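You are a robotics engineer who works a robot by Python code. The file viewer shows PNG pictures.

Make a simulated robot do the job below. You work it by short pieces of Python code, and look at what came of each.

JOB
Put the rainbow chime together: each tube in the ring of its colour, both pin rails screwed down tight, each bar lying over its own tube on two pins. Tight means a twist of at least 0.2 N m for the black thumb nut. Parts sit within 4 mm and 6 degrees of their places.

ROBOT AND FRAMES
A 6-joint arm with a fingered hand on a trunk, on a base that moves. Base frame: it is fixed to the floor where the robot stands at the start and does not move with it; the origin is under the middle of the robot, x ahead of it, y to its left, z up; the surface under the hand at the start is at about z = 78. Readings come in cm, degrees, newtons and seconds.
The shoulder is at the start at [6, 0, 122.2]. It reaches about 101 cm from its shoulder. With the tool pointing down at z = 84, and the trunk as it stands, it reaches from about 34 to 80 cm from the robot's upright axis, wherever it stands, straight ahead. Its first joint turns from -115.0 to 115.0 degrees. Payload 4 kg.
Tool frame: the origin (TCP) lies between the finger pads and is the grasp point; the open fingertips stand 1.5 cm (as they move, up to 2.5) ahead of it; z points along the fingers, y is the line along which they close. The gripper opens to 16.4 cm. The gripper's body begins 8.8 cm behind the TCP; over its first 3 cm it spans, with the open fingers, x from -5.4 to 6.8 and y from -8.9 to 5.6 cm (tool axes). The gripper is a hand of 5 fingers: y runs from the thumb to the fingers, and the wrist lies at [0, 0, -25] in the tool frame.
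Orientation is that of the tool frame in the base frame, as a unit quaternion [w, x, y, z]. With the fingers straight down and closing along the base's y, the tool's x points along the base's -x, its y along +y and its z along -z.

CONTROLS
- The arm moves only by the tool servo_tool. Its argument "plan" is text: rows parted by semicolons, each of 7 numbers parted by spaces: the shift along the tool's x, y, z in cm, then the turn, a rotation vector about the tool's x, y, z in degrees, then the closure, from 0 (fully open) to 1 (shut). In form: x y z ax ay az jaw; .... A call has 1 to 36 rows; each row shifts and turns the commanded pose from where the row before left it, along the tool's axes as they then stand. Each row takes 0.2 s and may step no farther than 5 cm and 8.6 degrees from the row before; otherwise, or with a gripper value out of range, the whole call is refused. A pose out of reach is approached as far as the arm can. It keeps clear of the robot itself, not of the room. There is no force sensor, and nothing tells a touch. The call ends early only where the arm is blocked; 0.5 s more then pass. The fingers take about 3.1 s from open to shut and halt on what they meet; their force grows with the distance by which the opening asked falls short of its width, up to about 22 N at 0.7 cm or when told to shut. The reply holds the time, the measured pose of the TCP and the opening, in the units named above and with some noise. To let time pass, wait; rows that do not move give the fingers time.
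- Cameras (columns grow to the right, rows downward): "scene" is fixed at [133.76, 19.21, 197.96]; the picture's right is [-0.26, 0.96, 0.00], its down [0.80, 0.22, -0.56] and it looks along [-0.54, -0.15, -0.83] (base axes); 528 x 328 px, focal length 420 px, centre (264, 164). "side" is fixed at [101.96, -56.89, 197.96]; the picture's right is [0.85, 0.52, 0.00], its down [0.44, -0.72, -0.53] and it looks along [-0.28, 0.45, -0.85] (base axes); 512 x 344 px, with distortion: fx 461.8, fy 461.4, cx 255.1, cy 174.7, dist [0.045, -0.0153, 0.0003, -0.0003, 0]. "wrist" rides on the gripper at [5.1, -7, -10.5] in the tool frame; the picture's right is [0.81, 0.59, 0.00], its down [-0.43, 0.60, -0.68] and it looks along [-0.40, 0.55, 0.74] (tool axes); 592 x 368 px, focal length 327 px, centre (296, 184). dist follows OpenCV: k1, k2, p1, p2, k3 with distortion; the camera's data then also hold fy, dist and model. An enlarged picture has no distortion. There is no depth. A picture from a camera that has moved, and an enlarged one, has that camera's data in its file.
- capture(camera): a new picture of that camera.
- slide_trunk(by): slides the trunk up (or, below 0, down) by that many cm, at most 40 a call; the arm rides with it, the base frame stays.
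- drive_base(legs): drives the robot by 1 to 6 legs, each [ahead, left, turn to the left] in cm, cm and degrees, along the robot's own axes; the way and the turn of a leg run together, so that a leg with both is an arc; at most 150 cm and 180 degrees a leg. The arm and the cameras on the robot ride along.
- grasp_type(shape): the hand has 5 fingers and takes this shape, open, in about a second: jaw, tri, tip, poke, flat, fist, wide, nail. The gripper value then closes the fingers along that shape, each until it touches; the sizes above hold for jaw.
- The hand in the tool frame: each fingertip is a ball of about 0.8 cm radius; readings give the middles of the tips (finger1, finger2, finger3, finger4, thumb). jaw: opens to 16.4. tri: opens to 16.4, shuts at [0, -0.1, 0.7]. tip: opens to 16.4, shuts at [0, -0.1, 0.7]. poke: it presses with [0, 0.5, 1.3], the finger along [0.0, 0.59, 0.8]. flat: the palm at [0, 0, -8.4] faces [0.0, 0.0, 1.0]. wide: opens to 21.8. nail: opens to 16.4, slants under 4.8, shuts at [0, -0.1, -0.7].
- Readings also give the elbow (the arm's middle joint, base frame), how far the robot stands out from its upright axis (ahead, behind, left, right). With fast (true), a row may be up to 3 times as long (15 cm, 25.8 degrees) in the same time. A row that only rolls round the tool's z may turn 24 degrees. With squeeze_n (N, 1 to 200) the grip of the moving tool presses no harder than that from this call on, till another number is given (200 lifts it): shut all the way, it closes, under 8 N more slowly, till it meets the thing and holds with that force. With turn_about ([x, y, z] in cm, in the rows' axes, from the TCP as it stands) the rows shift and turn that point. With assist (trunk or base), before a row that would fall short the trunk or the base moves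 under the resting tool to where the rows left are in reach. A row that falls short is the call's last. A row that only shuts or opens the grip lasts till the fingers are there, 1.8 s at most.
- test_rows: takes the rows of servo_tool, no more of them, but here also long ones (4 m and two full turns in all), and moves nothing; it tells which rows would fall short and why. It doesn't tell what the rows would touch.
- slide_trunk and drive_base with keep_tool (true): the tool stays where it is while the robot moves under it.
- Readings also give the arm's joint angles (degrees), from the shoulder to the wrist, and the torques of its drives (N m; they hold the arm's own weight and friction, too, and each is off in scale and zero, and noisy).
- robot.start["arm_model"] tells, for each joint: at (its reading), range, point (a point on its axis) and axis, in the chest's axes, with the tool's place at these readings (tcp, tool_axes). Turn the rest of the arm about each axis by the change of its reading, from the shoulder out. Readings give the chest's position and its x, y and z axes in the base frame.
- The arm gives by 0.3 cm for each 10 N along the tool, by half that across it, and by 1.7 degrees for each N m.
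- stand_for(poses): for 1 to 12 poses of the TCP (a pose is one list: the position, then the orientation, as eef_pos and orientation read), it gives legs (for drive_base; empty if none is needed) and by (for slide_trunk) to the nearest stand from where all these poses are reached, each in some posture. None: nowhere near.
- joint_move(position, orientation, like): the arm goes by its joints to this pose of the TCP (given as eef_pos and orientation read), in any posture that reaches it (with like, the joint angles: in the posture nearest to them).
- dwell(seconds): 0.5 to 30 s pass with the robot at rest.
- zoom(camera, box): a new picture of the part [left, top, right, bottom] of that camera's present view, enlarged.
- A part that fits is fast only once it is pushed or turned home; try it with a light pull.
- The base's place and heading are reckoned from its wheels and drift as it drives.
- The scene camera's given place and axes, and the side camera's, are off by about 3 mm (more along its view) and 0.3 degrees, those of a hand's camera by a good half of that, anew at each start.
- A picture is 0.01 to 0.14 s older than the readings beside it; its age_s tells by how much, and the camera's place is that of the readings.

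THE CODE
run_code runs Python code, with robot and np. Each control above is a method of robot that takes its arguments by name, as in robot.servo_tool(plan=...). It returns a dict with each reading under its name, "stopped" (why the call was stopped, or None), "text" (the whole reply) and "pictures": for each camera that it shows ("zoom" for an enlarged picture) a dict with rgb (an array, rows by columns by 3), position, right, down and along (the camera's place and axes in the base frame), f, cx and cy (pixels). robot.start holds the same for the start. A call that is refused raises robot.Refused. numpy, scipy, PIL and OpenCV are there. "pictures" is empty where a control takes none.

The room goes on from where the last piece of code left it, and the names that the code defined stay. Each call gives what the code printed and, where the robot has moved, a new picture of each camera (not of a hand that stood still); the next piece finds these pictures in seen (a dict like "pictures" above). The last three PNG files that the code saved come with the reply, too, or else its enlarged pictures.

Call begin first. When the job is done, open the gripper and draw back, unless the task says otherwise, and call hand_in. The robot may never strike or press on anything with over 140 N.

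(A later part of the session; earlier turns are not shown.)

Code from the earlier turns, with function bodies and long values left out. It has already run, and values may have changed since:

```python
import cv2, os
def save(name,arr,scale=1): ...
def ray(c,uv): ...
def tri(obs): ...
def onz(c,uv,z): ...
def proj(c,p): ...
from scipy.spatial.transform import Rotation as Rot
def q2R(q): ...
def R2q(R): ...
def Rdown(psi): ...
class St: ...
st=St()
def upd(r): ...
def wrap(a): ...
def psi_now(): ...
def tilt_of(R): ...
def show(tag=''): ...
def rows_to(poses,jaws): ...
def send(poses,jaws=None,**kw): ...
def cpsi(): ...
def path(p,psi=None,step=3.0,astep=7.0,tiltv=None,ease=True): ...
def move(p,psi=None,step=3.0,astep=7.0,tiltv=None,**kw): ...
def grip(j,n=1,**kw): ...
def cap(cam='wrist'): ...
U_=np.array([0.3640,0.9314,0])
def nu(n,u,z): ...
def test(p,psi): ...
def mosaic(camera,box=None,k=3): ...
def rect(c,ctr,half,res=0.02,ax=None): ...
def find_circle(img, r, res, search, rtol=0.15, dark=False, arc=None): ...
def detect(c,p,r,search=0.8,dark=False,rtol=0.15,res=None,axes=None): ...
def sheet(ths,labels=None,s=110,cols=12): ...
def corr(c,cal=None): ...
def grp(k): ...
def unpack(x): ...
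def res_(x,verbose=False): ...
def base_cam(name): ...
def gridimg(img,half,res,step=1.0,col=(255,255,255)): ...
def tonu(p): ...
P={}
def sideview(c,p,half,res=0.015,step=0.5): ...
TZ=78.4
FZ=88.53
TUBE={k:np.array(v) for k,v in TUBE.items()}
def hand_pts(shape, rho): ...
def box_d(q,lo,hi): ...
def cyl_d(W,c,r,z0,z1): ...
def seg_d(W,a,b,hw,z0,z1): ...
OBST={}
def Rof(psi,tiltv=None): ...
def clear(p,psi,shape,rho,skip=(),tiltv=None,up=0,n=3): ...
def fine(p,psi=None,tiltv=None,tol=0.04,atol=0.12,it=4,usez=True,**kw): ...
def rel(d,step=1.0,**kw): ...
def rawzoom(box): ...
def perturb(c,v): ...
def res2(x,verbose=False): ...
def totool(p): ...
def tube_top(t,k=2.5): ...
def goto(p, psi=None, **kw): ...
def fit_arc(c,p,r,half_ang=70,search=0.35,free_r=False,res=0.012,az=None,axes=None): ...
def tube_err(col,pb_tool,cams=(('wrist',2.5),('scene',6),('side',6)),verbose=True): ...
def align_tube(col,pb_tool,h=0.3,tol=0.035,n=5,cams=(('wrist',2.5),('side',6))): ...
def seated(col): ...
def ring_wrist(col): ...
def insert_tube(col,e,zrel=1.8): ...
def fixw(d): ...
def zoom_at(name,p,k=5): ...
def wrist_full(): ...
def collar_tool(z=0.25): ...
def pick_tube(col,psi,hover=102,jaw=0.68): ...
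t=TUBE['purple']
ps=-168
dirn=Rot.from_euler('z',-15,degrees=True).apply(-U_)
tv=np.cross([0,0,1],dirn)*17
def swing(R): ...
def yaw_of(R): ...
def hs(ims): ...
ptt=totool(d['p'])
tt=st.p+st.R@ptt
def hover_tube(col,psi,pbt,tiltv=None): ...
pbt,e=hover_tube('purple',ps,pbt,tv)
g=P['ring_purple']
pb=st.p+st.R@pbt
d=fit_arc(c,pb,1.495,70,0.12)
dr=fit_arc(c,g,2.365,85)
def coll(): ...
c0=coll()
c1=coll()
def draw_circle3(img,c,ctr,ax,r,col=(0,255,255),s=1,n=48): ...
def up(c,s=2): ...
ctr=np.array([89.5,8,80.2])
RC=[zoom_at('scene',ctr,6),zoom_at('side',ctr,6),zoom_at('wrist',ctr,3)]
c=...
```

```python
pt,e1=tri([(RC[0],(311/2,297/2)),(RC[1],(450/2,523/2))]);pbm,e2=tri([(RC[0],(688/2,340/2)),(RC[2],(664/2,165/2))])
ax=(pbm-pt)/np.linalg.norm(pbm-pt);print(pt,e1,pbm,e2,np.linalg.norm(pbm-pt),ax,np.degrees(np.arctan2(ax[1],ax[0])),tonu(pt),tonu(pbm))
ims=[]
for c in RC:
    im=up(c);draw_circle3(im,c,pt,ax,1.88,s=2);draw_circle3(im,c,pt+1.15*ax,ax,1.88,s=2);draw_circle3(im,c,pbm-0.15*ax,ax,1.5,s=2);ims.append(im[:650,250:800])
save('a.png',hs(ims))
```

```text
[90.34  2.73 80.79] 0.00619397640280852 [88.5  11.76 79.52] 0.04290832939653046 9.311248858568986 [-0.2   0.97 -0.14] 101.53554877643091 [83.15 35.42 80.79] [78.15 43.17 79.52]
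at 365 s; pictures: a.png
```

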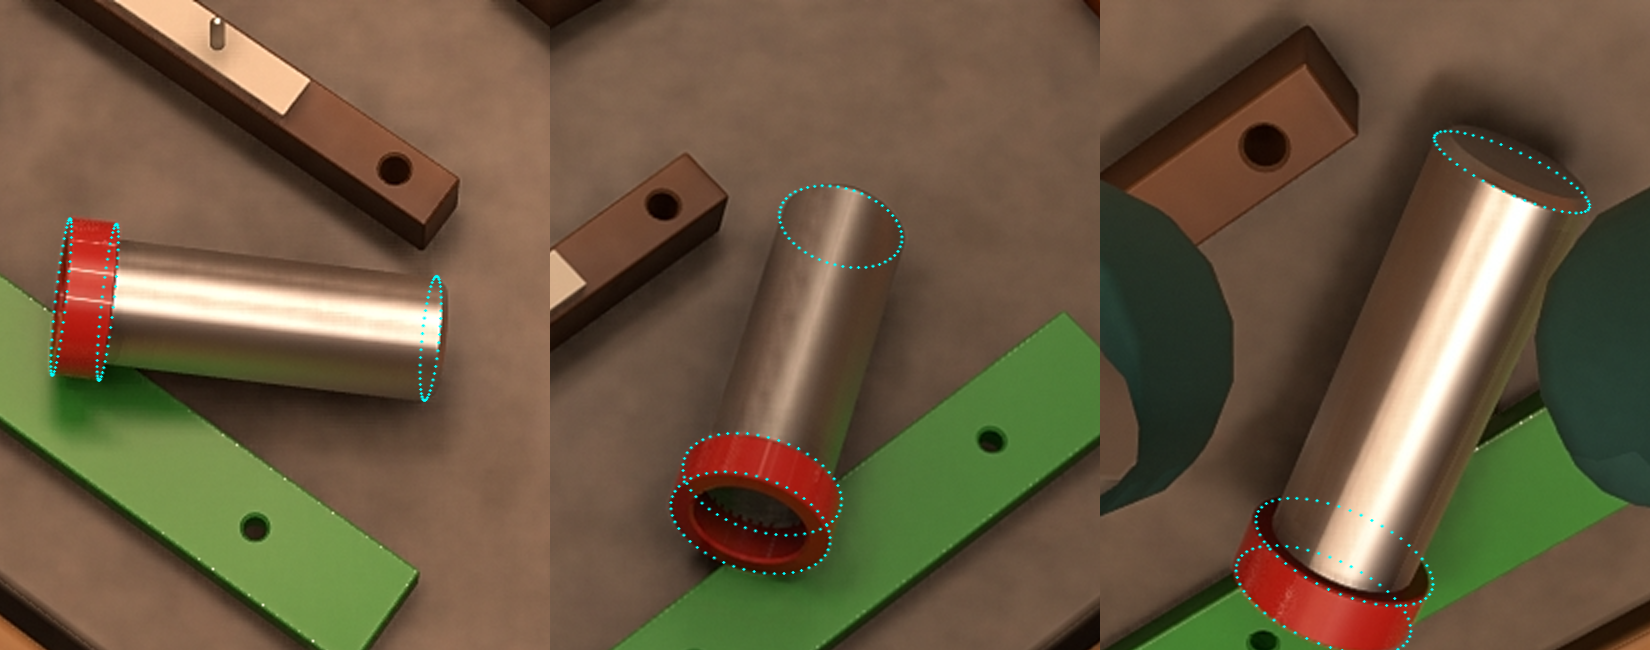

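```python
pbm=np.array([88.53,11.68,79.88]);ax=(pbm-pt)/np.linalg.norm(pbm-pt);azt=np.degrees(np.arctan2(ax[1],ax[0]));print(ax,azt)
psg=azt-90
tvg=np.cross([0,0,1],-ax)*2
Rg=Rof(psg,tvg)
tpg=pt+ax*2.35+[0,0,-0.05]-Rg@np.array([0,1.0,0.7]);print(tpg)
OBST.pop('t_red',None)
print(clear(tpg,psg,'jaw',4.7,(),tvg,up=6,n=4))
axt=Rg.T@ax;ptt=Rg.T@(pt-tpg);print(axt,ptt)
def R_upright(axt,az):
    # tool orientation with the tube axis pointing down and the tool z toward azimuth az
    a=axt/np.linalg.norm(axt);h=np.array([0,0,1.])-a*a[2];h/=np.linalg.norm(h)
    A=np.stack([a,h,np.cross(a,h)],1)
    d=np.array([0,0,-1.]);hw=np.array([np.cos(np.radians(az)),np.sin(np.radians(az)),0])
    return np.stack([d,hw,np.cross(d,hw)],1)@A.T
from scipy.spatial.transform import Slerp
def path6(p,R,step=3.0,astep=6.0,p0=None,R0=None,ease=True):
    p0=st.cp if p0 is None else p0;R0=st.cR if R0 is None else R0
    rv=Rot.from_matrix(R@R0.T).as_rotvec(degrees=True)
    N=max(1,int(np.ceil(max(np.linalg.norm(p-p0)/step,np.linalg.norm(rv)/astep))))
    if ease and N>=3:
        w=np.array([0.4,0.8]+[1]*(N-2)+[0.65,0.3]);s=np.cumsum(w)/w.sum()
    else: s=np.arange(1,N+1)/N
    return [(p0+(p-p0)*k,Rot.from_rotvec(rv*k,degrees=True).as_matrix()@R0) for k in s]
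def testposes(poses):
    rows,_,_=rows_to(poses,[st.jaw]*len(poses));return robot.test_rows(plan='; '.join(rows))['text'].split('\n')[0]
spot=nu(78,47,TZ)
for az in(-80,-70,-60,-50):
    Ru=R_upright(axt,az);tpu=spot+[0,0,9.1]-Ru@ptt
    print(az,tpu,testposes([(tpg+[0,0,12],Rg),(tpg,Rg),(tpg+[0,0,14],Rg),(tpu+[0,0,8],Ru),(tpu,Ru),(tpu-Ru[:,2]*6,Ru)]))
    pts,rad,nm=hand_pts('jaw',4.7);W=tpu+pts@Ru.T;print((W[:,2]-rad).min()-TZ,sorted((round(float((f(W)-rad).min()),2),k) for k,f in OBST.items())[:3])
```

```text
[-0.2   0.98 -0.1 ] 101.44587973056343
[90.08  4.01 81.17]
[(0.56, 'b_green', 'th2'), (0.7, 'railB', 'f22'), (2.24, 'nut4', 'f12'), (7.12, 'railA', 'f21')]
[-0.    0.99  0.13] [-0.   -1.33  0.34]
-80 [89.67 15.89 86.23] would fall short: row 4, 5, 6 (row 4: joint 5 at its end (1 is at the shoulder); short by 1.7 cm and 12.0 degrees; no clear posture reaches the last pose from here; it does with the base 0.0 cm ahead and 30.0 to the left; it does with the tool turned by [11.0, 0.0, 11.0] degrees about the base axes; with assist the robot looks for a place from which the rows are in reach)
1.9716770318978831 [(0.79, 'railA'), (1.47, 'b_orange'), (4.12, 'railB')]
-70 [89.58 15.86 86.23] would fall short: row 4, 5, 6 (row 4: joint 5 at its end (1 is at the shoulder); short by 0.5 cm and 4.0 degrees; no clear posture reaches the last pose from here; it does with the base 0.0 cm ahead and 20.0 to the left; it does with the tool turned by [14.0, 5.0, 0.0] degrees about the base axes; with assist the robot looks for a place from which the rows are in reach)
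1.9716770318978831 [(0.32, 'railA'), (1.47, 'b_orange'), (3.71, 'railB')]
-60 [89.5  15.83 86.23] every row is in reach
1.9716770318978831 [(0.14, 'railA'), (1.47, 'b_orange'), (3.34, 'railB')]
-50 [89.43 15.77 86.23] every row is in reach
1.9716770318978831 [(0.12, 'railA'), (1.47, 'b_orange'), (3.04, 'railB')]
at 365 s; pictures: scene, wrist, side
```

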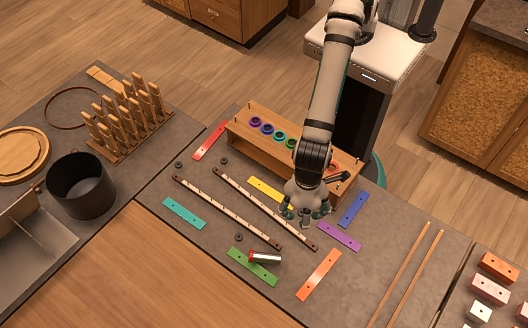

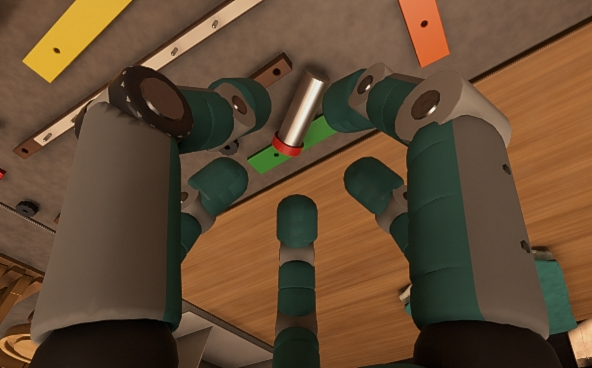

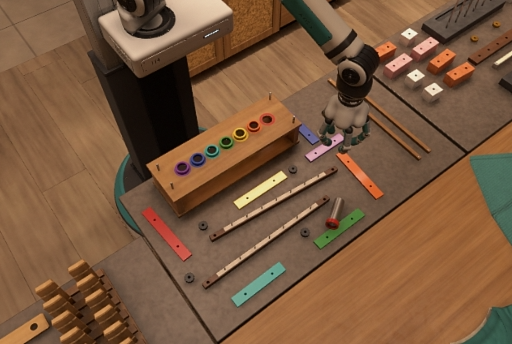

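```python
grip(0.52)
move(tpg+[0,0,18],psg,tiltv=tvg);goto(tpg+[0,0,5],psg,tiltv=tvg,step=2);show()
def overlay_tube(pt,ax,ctr=None,cams=(('scene',6),('side',6),('wrist',1.8)),name='a.png'):
    ims=[];cs=[]
    for nm,k in cams:
        c=zoom_at(nm,pt+ax*4 if ctr is None else ctr,k);im=up(c,1.5);cs.append(c)
        draw_circle3(im,c,pt,ax,1.88,s=1.5);draw_circle3(im,c,pt+1.15*ax,ax,1.88,s=1.5);draw_circle3(im,c,pt+8.95*ax,ax,1.5,s=1.5);ims.append(im[:492,100:-100])
    save(name,hs(ims));return cs
goto(tpg+[0,0,3],psg,tiltv=tvg,step=1);show();print(st.r['fingertips'])
_=overlay_tube(pt,ax)
```

```text
t 372.9 p [90.09  4.16 86.3 ] cmd [90.31  4.19 86.07] psi 11.59 tilt 2.20 w 7.79 stop None
 t 374.1 p [90.27  3.83 84.2 ] cmd [90.31  4.04 83.94] psi 11.59 tilt 2.20 w 7.79 stop None
[[4.48, -1.53, 0.61], [2.75, 3.72, 0.76], [-2.79, 3.71, 0.67], [-4.51, -1.31, 0.6], [0.02, -4.65, 0.69]]
at 374 s; pictures: scene, wrist, side, a.png
```

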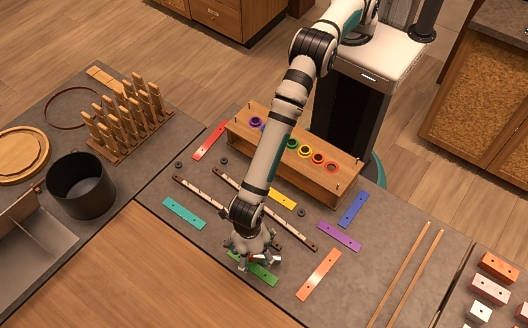

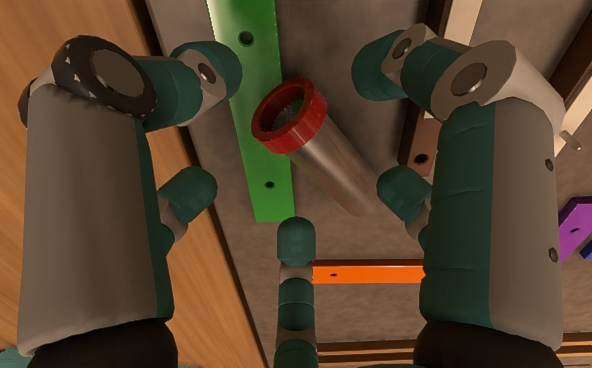

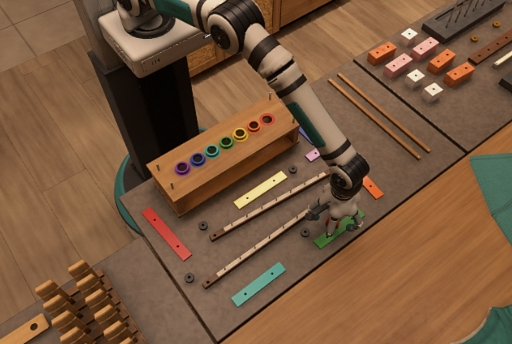

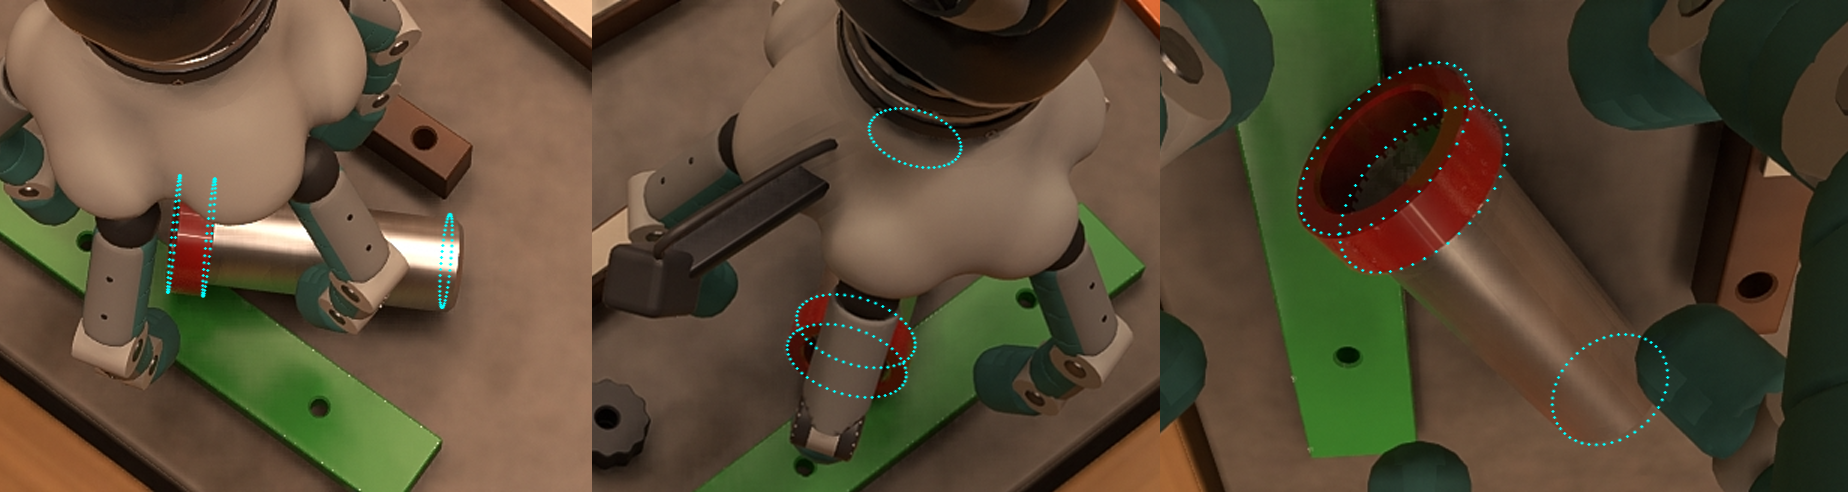

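```python
rel(tpg-st.p,step=0.5);show()
e=tpg-st.p
if np.linalg.norm(e)>0.12: rel(e*0.8);show()
grip(0.62);print(st.r['fingertips'])
grip(1.0,squeeze_n=5);grip(1.0);print('w',st.r['gripper_width'],st.r['fingertips'])
_=overlay_tube(pt,ax)
```

```text
t 375.7 p [89.95  4.05 81.1 ] cmd [90.18  4.2  80.96] psi 11.59 tilt 2.20 w 7.79 stop None
 t 376.5 p [90.09  3.98 81.22] cmd [90.29  4.17 81.02] psi 11.59 tilt 1.96 w 7.79 stop None
[[3.66, -1.18, 0.54], [2.3, 3.0, 0.65], [-2.18, 3.11, 0.73], [-3.8, -1.23, 0.75], [-0.02, -3.98, 0.58]]
w 2.42 [[2.53, -0.87, 0.6], [2.16, 2.61, 0.56], [-1.97, 2.39, 0.55], [-2.2, -0.68, 0.58], [0.0, -0.64, 0.48]]
at 381 s; pictures: scene, wrist, side, a.png
```

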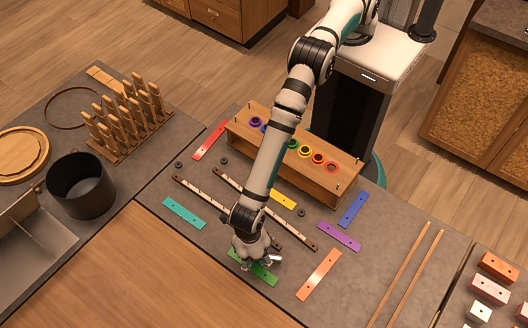

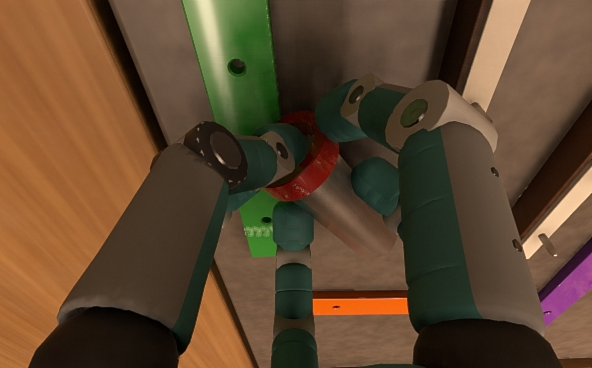

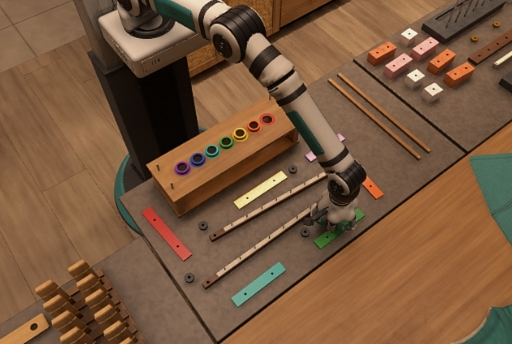

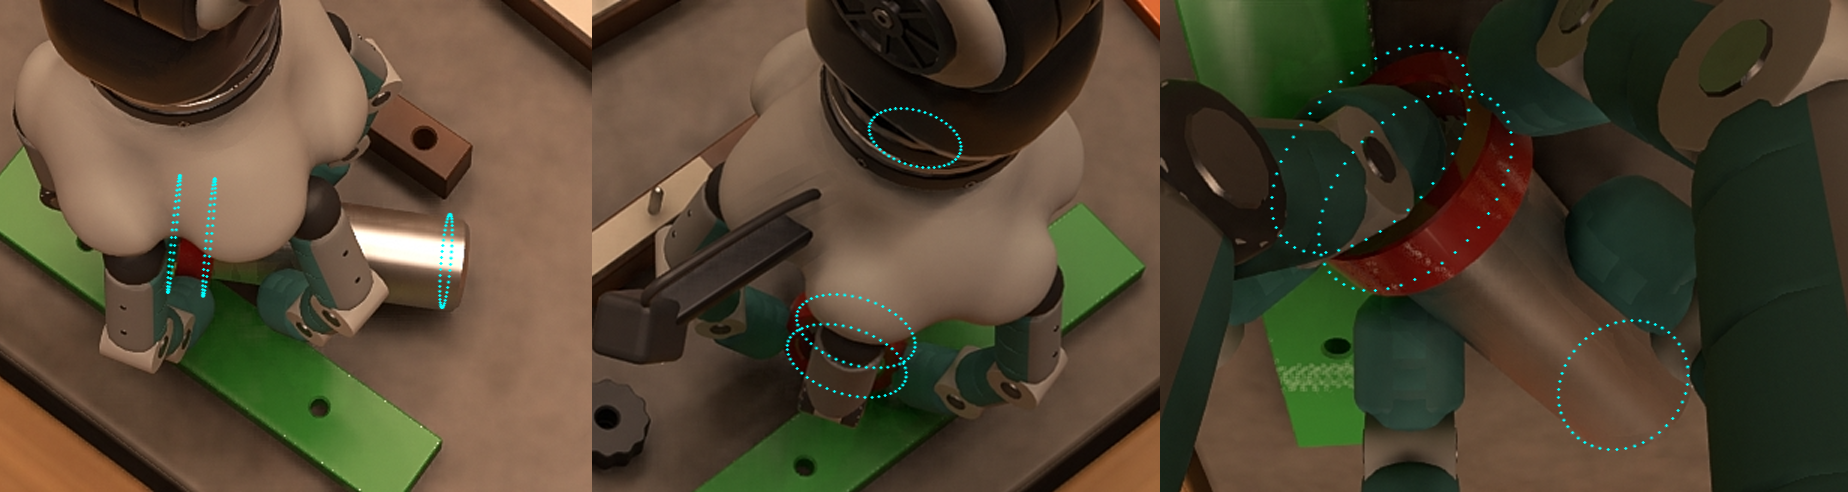

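```python
ptt=totool(pt+ax*0.2);axt=st.R.T@ax
w0=wrist_full()['rgb']
rel([0,0,1.5],step=0.3);print(st.r['gripper_width'],st.r['fingertips'])
rel([0,0,3],step=0.6);print(st.r['gripper_width'],st.r['fingertips'])
_=overlay_tube(st.p+st.R@ptt,st.R@axt)
```

```text
2.4 [[2.53, -0.87, 0.6], [2.02, 2.59, 0.64], [-1.85, 2.45, 0.62], [-2.2, -0.68, 0.58], [0.04, -0.77, 0.58]]
2.41 [[2.53, -0.87, 0.6], [2.02, 2.59, 0.64], [-1.85, 2.45, 0.62], [-2.13, -0.73, 0.54], [0.04, -0.77, 0.58]]
at 384 s; pictures: scene, wrist, side, a.png
```

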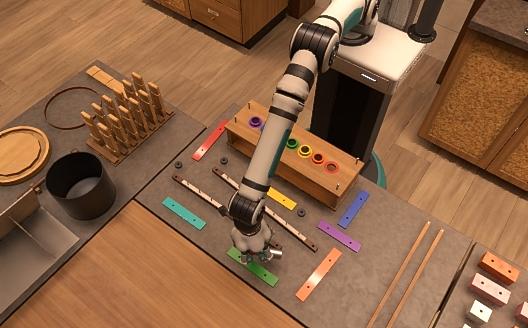

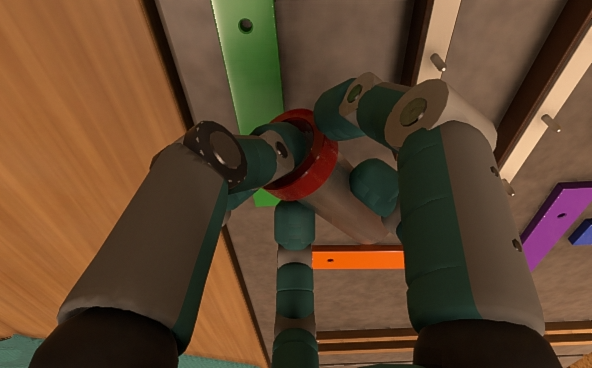

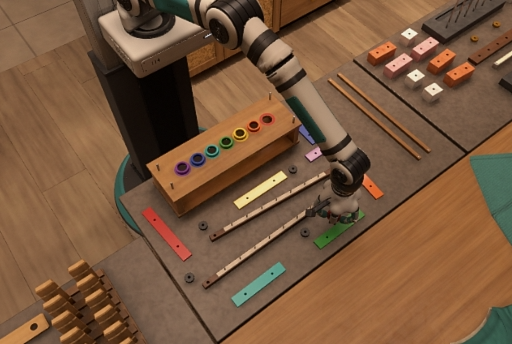

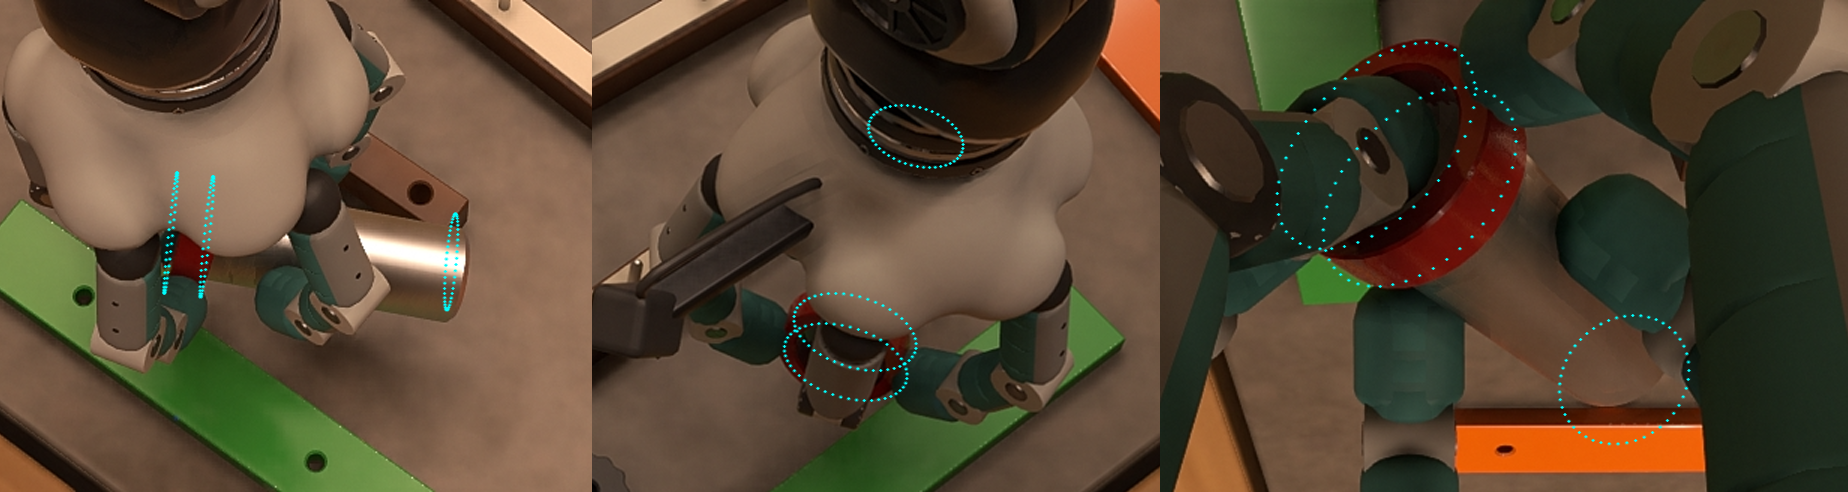

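```python
w1=zoom_at('wrist',st.p+st.R@(ptt+axt*4),1.8)['rgb'].astype(float)
grip(1.0,n=5,squeeze_n=8);print(st.r['gripper_width'],st.r['fingertips'])
w2=zoom_at('wrist',st.p+st.R@(ptt+axt*4),1.8)['rgb'].astype(float)
save('b.png',hs([w1,w2]))
axt=Rot.from_euler('x',5,degrees=True).apply(axt);print(axt)
spot=nu(80,49,TZ)
Ru=R_upright(axt,-55);tpu=spot+[0,0,9.1]-Ru@ptt
ps1=path6(st.cp+[0,0,7],st.cR,step=1.5)
ps2=path6(tpu+[0,0,6],Ru,p0=ps1[-1][0],R0=ps1[-1][1],astep=5)
print(len(ps1+ps2),testposes((ps1+ps2)[:36]))
_=overlay_tube(st.p+st.R@ptt,st.R@axt)
```

```text
2.45 [[2.53, -0.87, 0.6], [1.95, 2.63, 0.51], [-1.87, 2.36, 0.53], [-2.15, -0.69, 0.58], [0.02, -0.69, 0.49]]
[-0.    0.97  0.22]
26 every row is in reach
at 385 s; pictures: scene, wrist, side, b.png, a.png
```

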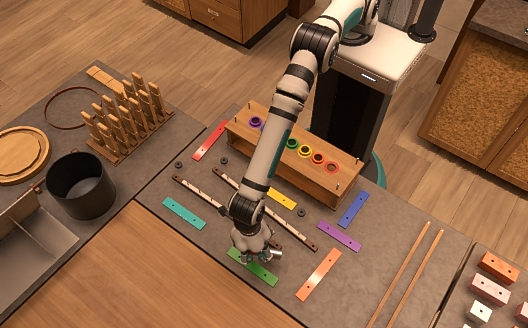

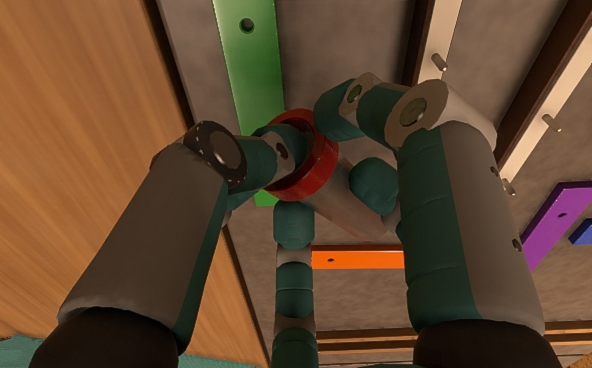

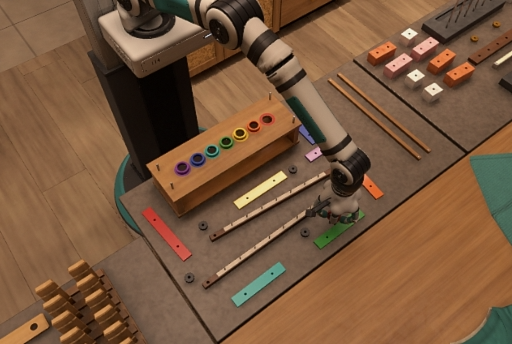

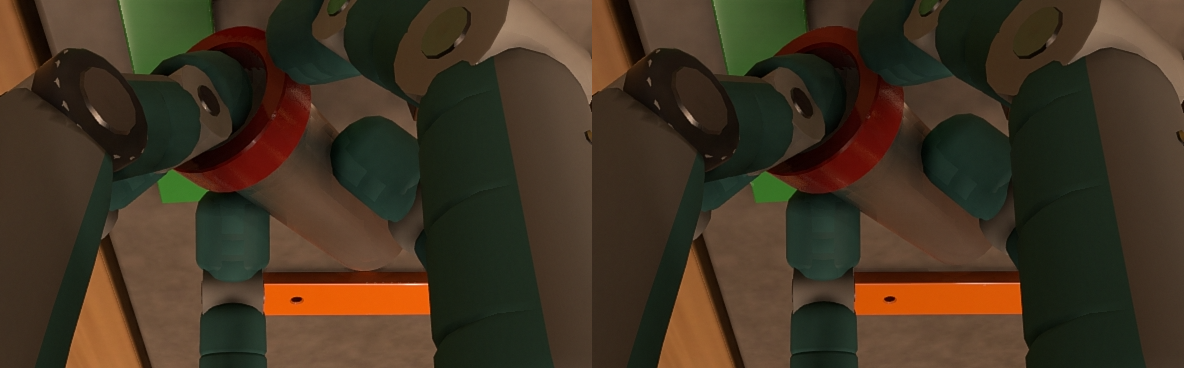

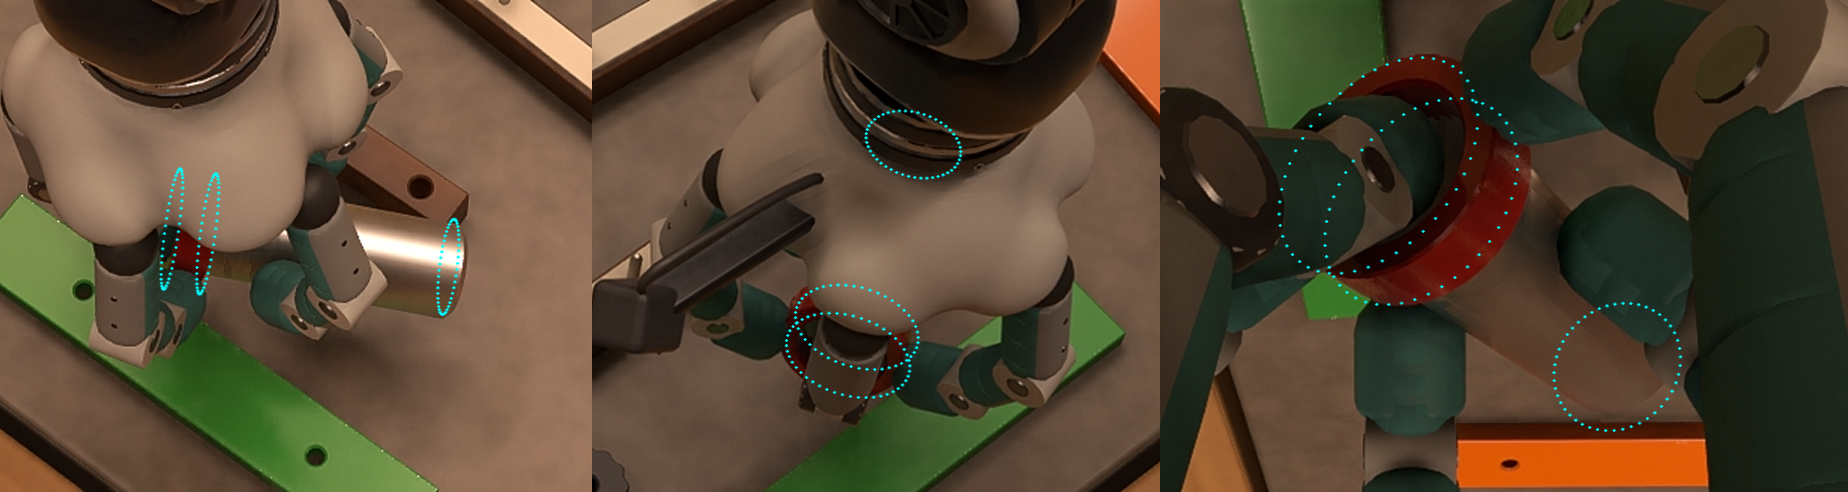

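```python
axt=Rot.from_euler('x',2.5,degrees=True).apply(axt)
Ru=R_upright(axt,-55);tpu=spot+[0,0,9.1]-Ru@ptt
ps1=path6(st.cp+[0,0,6],st.cR,step=2,ease=False)
ps2=path6(tpu+[0,0,4],Ru,p0=ps1[-1][0],R0=ps1[-1][1],astep=6)
send(ps1+ps2);print(st.r['gripper_width'],st.r['fingertips'],st.q,st.p,st.cp)
cs=overlay_tube(st.p+st.R@ptt,st.R@axt)
for i in(0,1): save('r%d.png'%i,up(cs[i]))
```

```text
2.45 [[2.47, -0.9, 0.63], [1.99, 2.55, 0.52], [-1.87, 2.36, 0.53], [-2.17, -0.75, 0.62], [0.02, -0.69, 0.49]] [-40.5  70.8   0.   77.5 -94.9  68.7 -32.8] [91.75 16.76 90.7 ] [91.92 17.03 90.56]
at 390 s; pictures: scene, wrist, side, a.png, r0.png, r1.png
```

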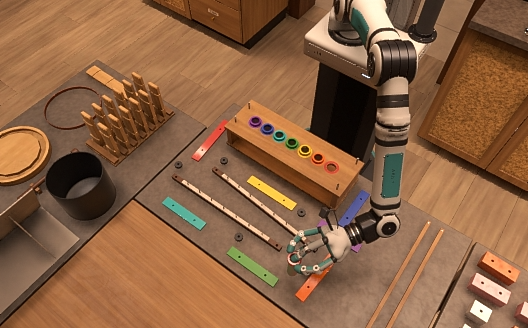

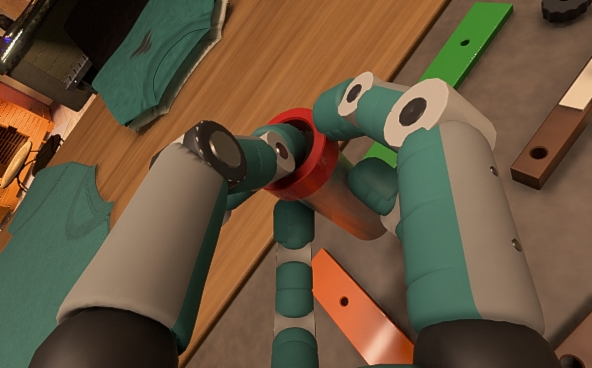

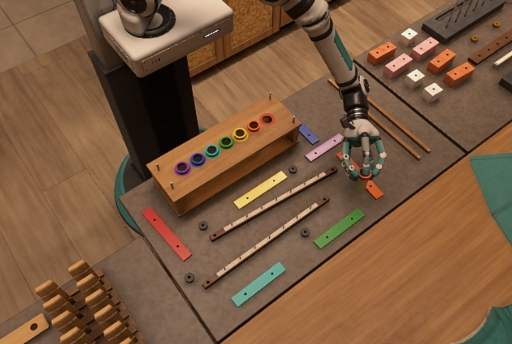

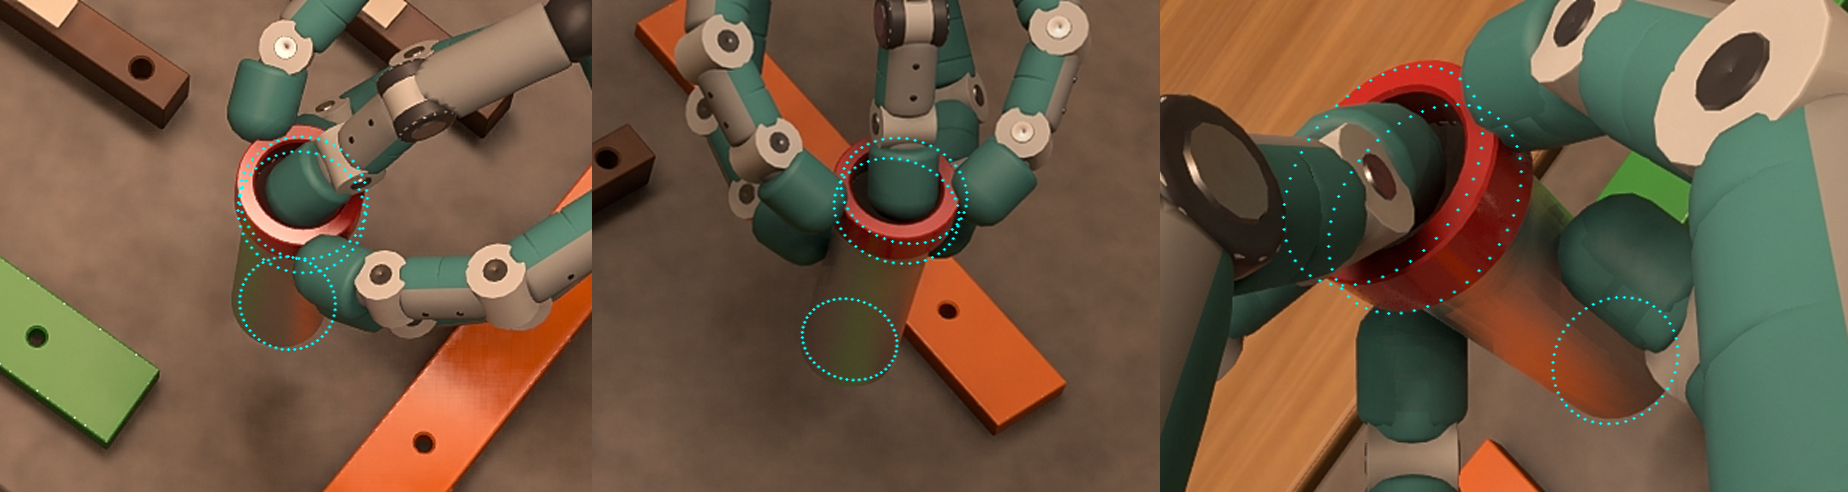

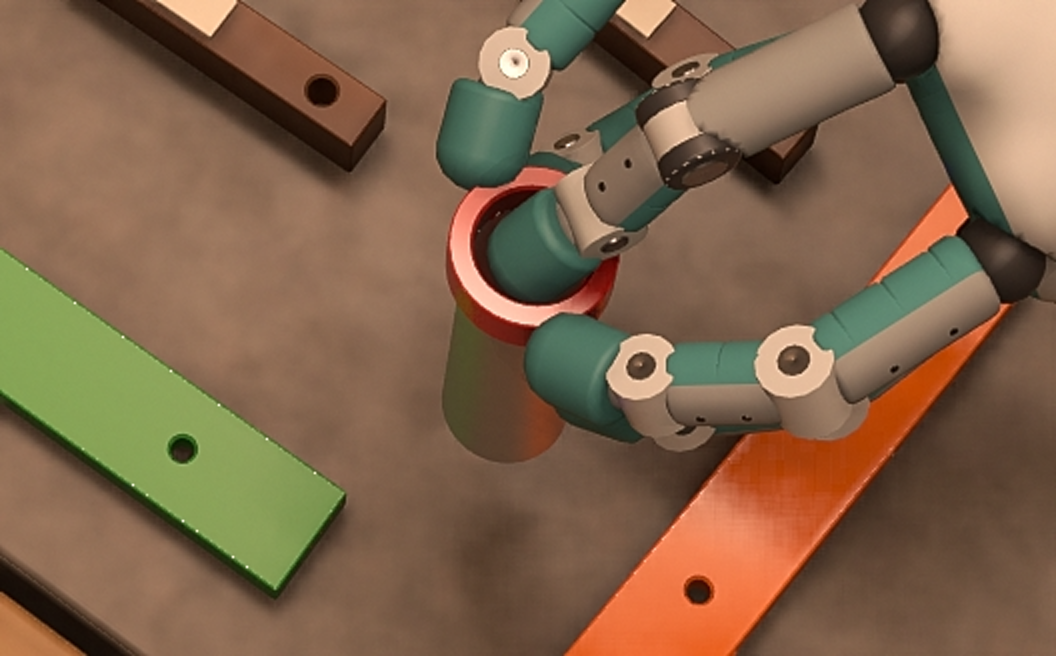

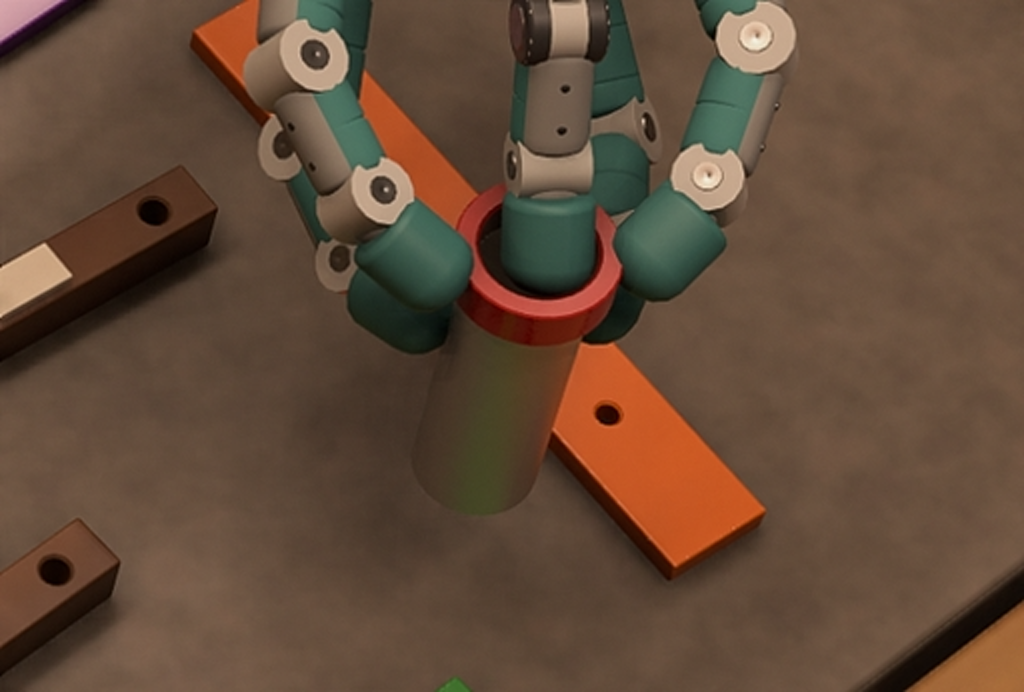

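```python
def tube_pose(ptg,pbg):
    ot=[];ob=[];ths=[]
    for nm in('scene','side'):
        c=zoom_at(nm,(ptg+pbg)/2,6)
        d=fit_arc(c,ptg,1.38,100,0.5);b=fit_arc(c,pbg,1.495,75,0.45)
        ot.append((c,d['uv']));ob.append((c,b['uv']));ths+=[d['th'],b['th']];print(round(d['q'],2),round(b['q'],2))
    save('a.png',sheet(ths,None,260,4))
    return tri(ot),tri(ob)
(tt,e1),(tb,e2)=tube_pose(st.p+st.R@ptt,st.p+st.R@(ptt+axt*8.95));print(tt,e1,tb,e2,tb-tt)
```

```text
0.61 1.0
0.79 0.98
[91.91 16.08 91.89] 0.005519101505080918 [92.23 16.01 82.74] 0.012048122709175926 [ 0.31 -0.08 -9.15]
at 390 s; pictures: a.png
```

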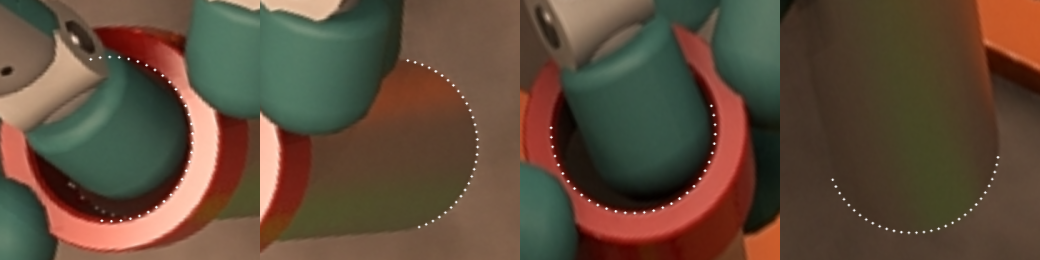

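```python
axw=(tb-tt)/np.linalg.norm(tb-tt)
rv=np.cross(axw,[0,0,-1]);Q=Rot.from_rotvec(rv).as_matrix()
ptt=totool(tt);pbt=totool(tb)
Rn=Q@st.cR
tbn=st.p+Q@(tb-st.p)
send(path6(st.cp+np.r_[spot[:2]-tbn[:2]-0.3*U_[:2],TZ+0.8-tbn[2]],Rn,step=0.8))
(tt,e1),(tb,e2)=tube_pose(st.p+st.R@ptt,st.p+st.R@pbt);print(tt,e1,tb,e2,tb-tt,st.r['joint torques'])
assert np.linalg.norm((tb-tt)[:2])<0.35 and abs(tb[2]-TZ-0.8)<0.4
rel([0,0,TZ-0.05-tb[2]],step=0.15);print(st.r['joint torques'],st.r['fingertips'])
(tt,e1),(tb,e2)=tube_pose(st.p+st.R@ptt,st.p+st.R@pbt);print(tt,e1,tb,e2,tb-tt)
```

```text
0.69 0.95
0.72 0.95
[92.22 16.28 88.32] 0.008360384142513914 [92.17 16.27 79.13] 0.023648347996909784 [-0.05 -0.01 -9.19] [-0.32, -19.13, 0.17, -7.77, -0.84, 1.23, 0.01]
[-0.63, -19.23, -0.05, -7.9, -0.77, 1.31, -0.1] [[2.47, -0.9, 0.63], [1.99, 2.55, 0.52], [-1.84, 2.38, 0.6], [-2.17, -0.75, 0.62], [0.02, -0.69, 0.49]]
0.69 0.61
0.75 0.51
[92.21 16.2  87.63] 0.005471388544201908 [92.09 16.19 78.12] 0.029442830511450586 [-0.12 -0.01 -9.5 ]
at 393 s; pictures: scene, wrist, side, a.png
```

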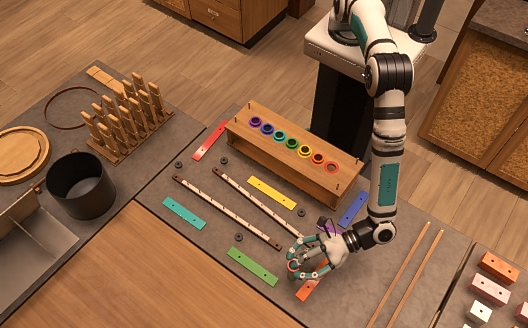

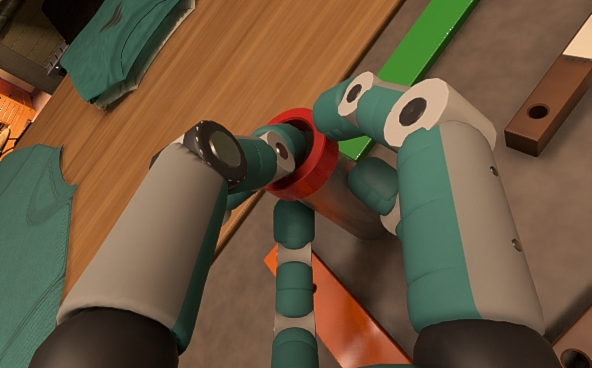

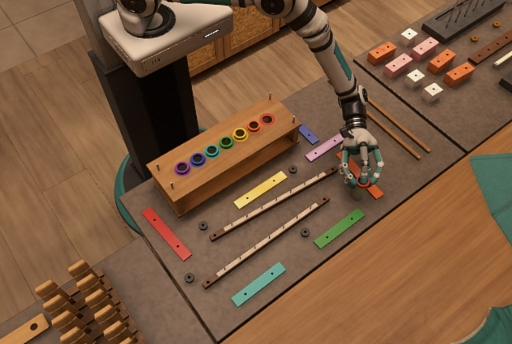

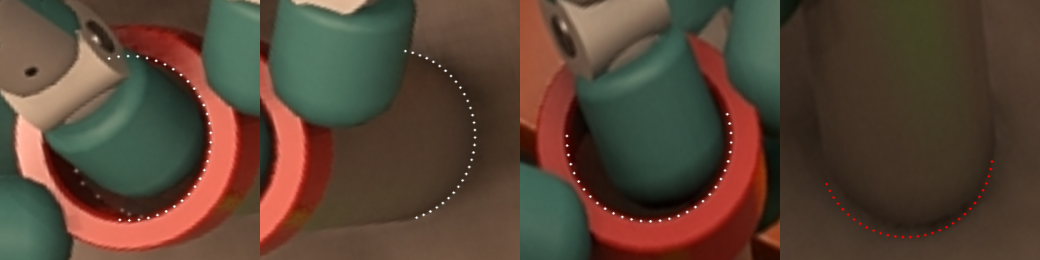

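```python
rel([0,0,-0.12]);print(st.r['joint torques'])
grip(0.5);upd(robot.dwell(seconds=0.8));print(st.r['fingertips'])
(tt,e1),(tb,e2)=tube_pose(tt-[0,0,0.1],np.r_[tt[:2],TZ]);print(tt,e1,tb,e2,tb-tt)
a=zoom_at('scene',tt-[0,0,3],6);b=zoom_at('side',tt-[0,0,3],6);save('b.png',hs([a['rgb'],b['rgb']]),1.5)
```

```text
[-0.45, -17.99, -0.12, -6.7, -0.61, 0.94, 0.0]
[[4.68, -1.5, 0.71], [2.89, 4.01, 0.65], [-2.87, 4.08, 0.66], [-4.73, -1.53, 0.59], [0.0, -4.92, 0.64]]
0.7 0.62
0.72 0.62
[92.16 16.23 87.49] 0.0017579377211473946 [92.16 16.21 78.3 ] 0.028192237330318073 [ 0.   -0.02 -9.19]
at 397 s; pictures: scene, wrist, side, a.png, b.png
```

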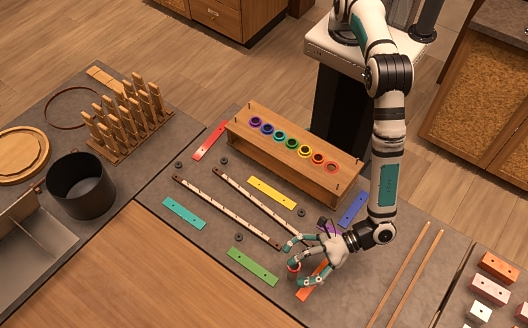

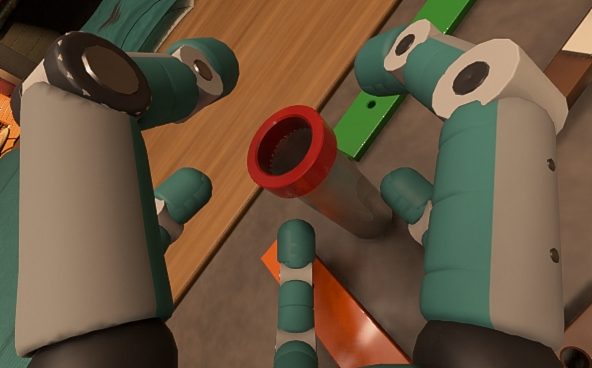

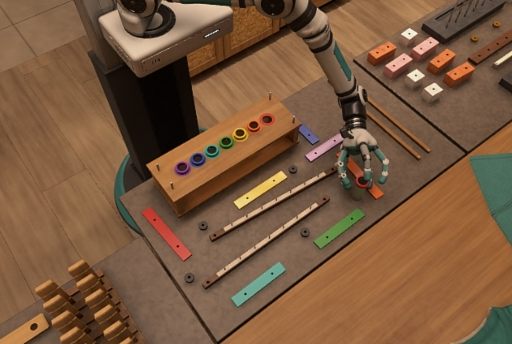

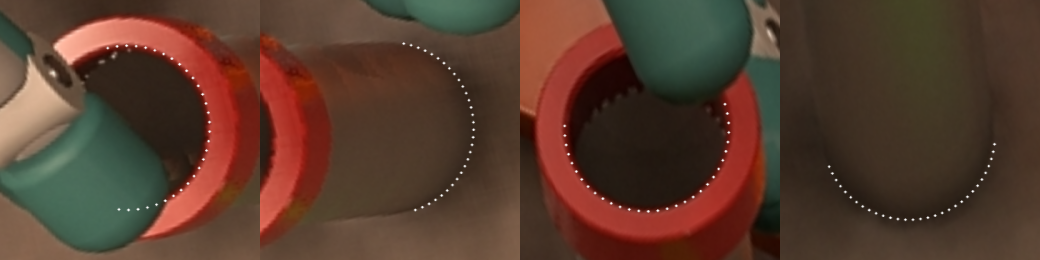

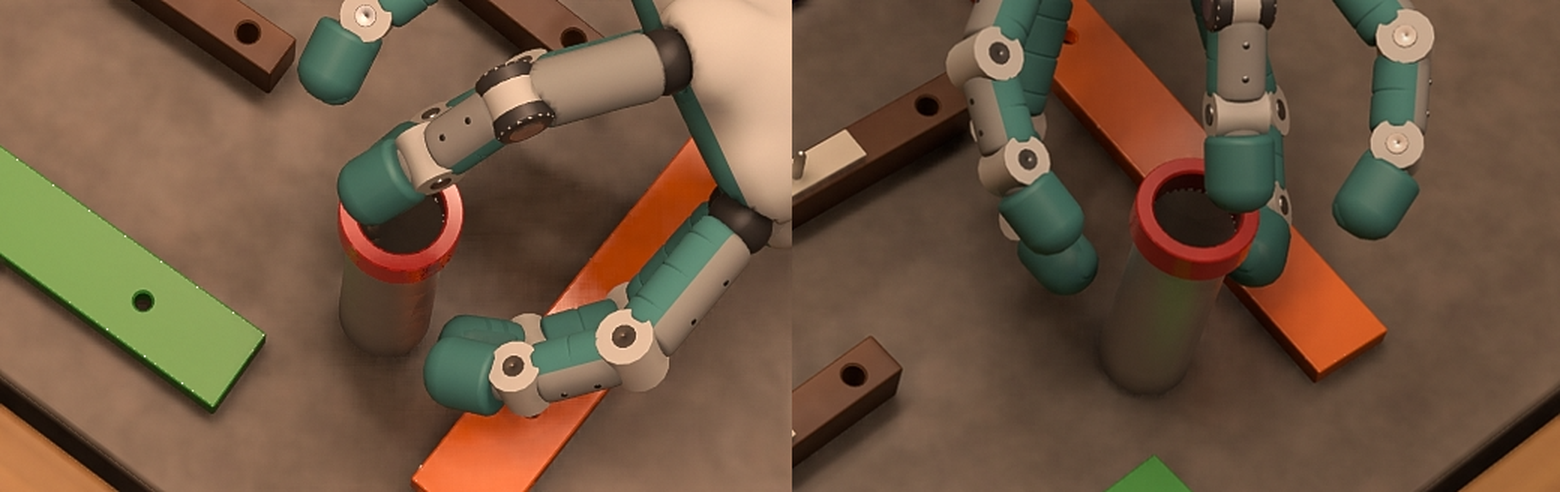

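```python
rel(-st.R[:,2]*6,step=0.8)
rel([0,0,13],step=2)
ps2=path6(np.array([88,18,104.]),Rdown(20),astep=6);print(testposes(ps2))
send(ps2);show();print(st.q)
TUBE['red']=np.array([92.16,16.23,87.5])
move(st.cp,-110);show()
pbt=pick_tube('red',-110,hover=104)
pbt,e=hover_tube('red',-129.35,pbt)
print(clear(P['ring_red']+[0,0,1.8],-129.35,'jaw',3.2,(),None,up=6,n=4))
```

```text
every row is in reach
 t 404.5 p [ 87.73  17.8  104.41] cmd [ 88.  18. 104.] psi 20.04 tilt 0.26 w 8.24 stop None
[ -21.8   45.     0.    71.9    0.4   62.9 -109.5]
 t 409.1 p [ 87.81  17.76 104.29] cmd [ 88.  18. 104.] psi -110.20 tilt 0.26 w 8.24 stop None
Traceback (most recent call last):
  File "code49", line 8, in <module>
    pbt=pick_tube('red',-110,hover=104)
  File "code31", line 29, in pick_tube
    assert d['q']>0.45 and np.linalg.norm(e[:2])<0.5,(d['q'],e)
           ^^^^^^^^^^^^^^^^^^^^^^^^^^^^^^^^^^^^^^^^^
AssertionError: (np.float64(0.2916666666666667), array([ 0.24,  0.34, -2.55]))
at 415 s; pictures: scene, wrist, side, 621_zoom.png, 623_zoom.png
```

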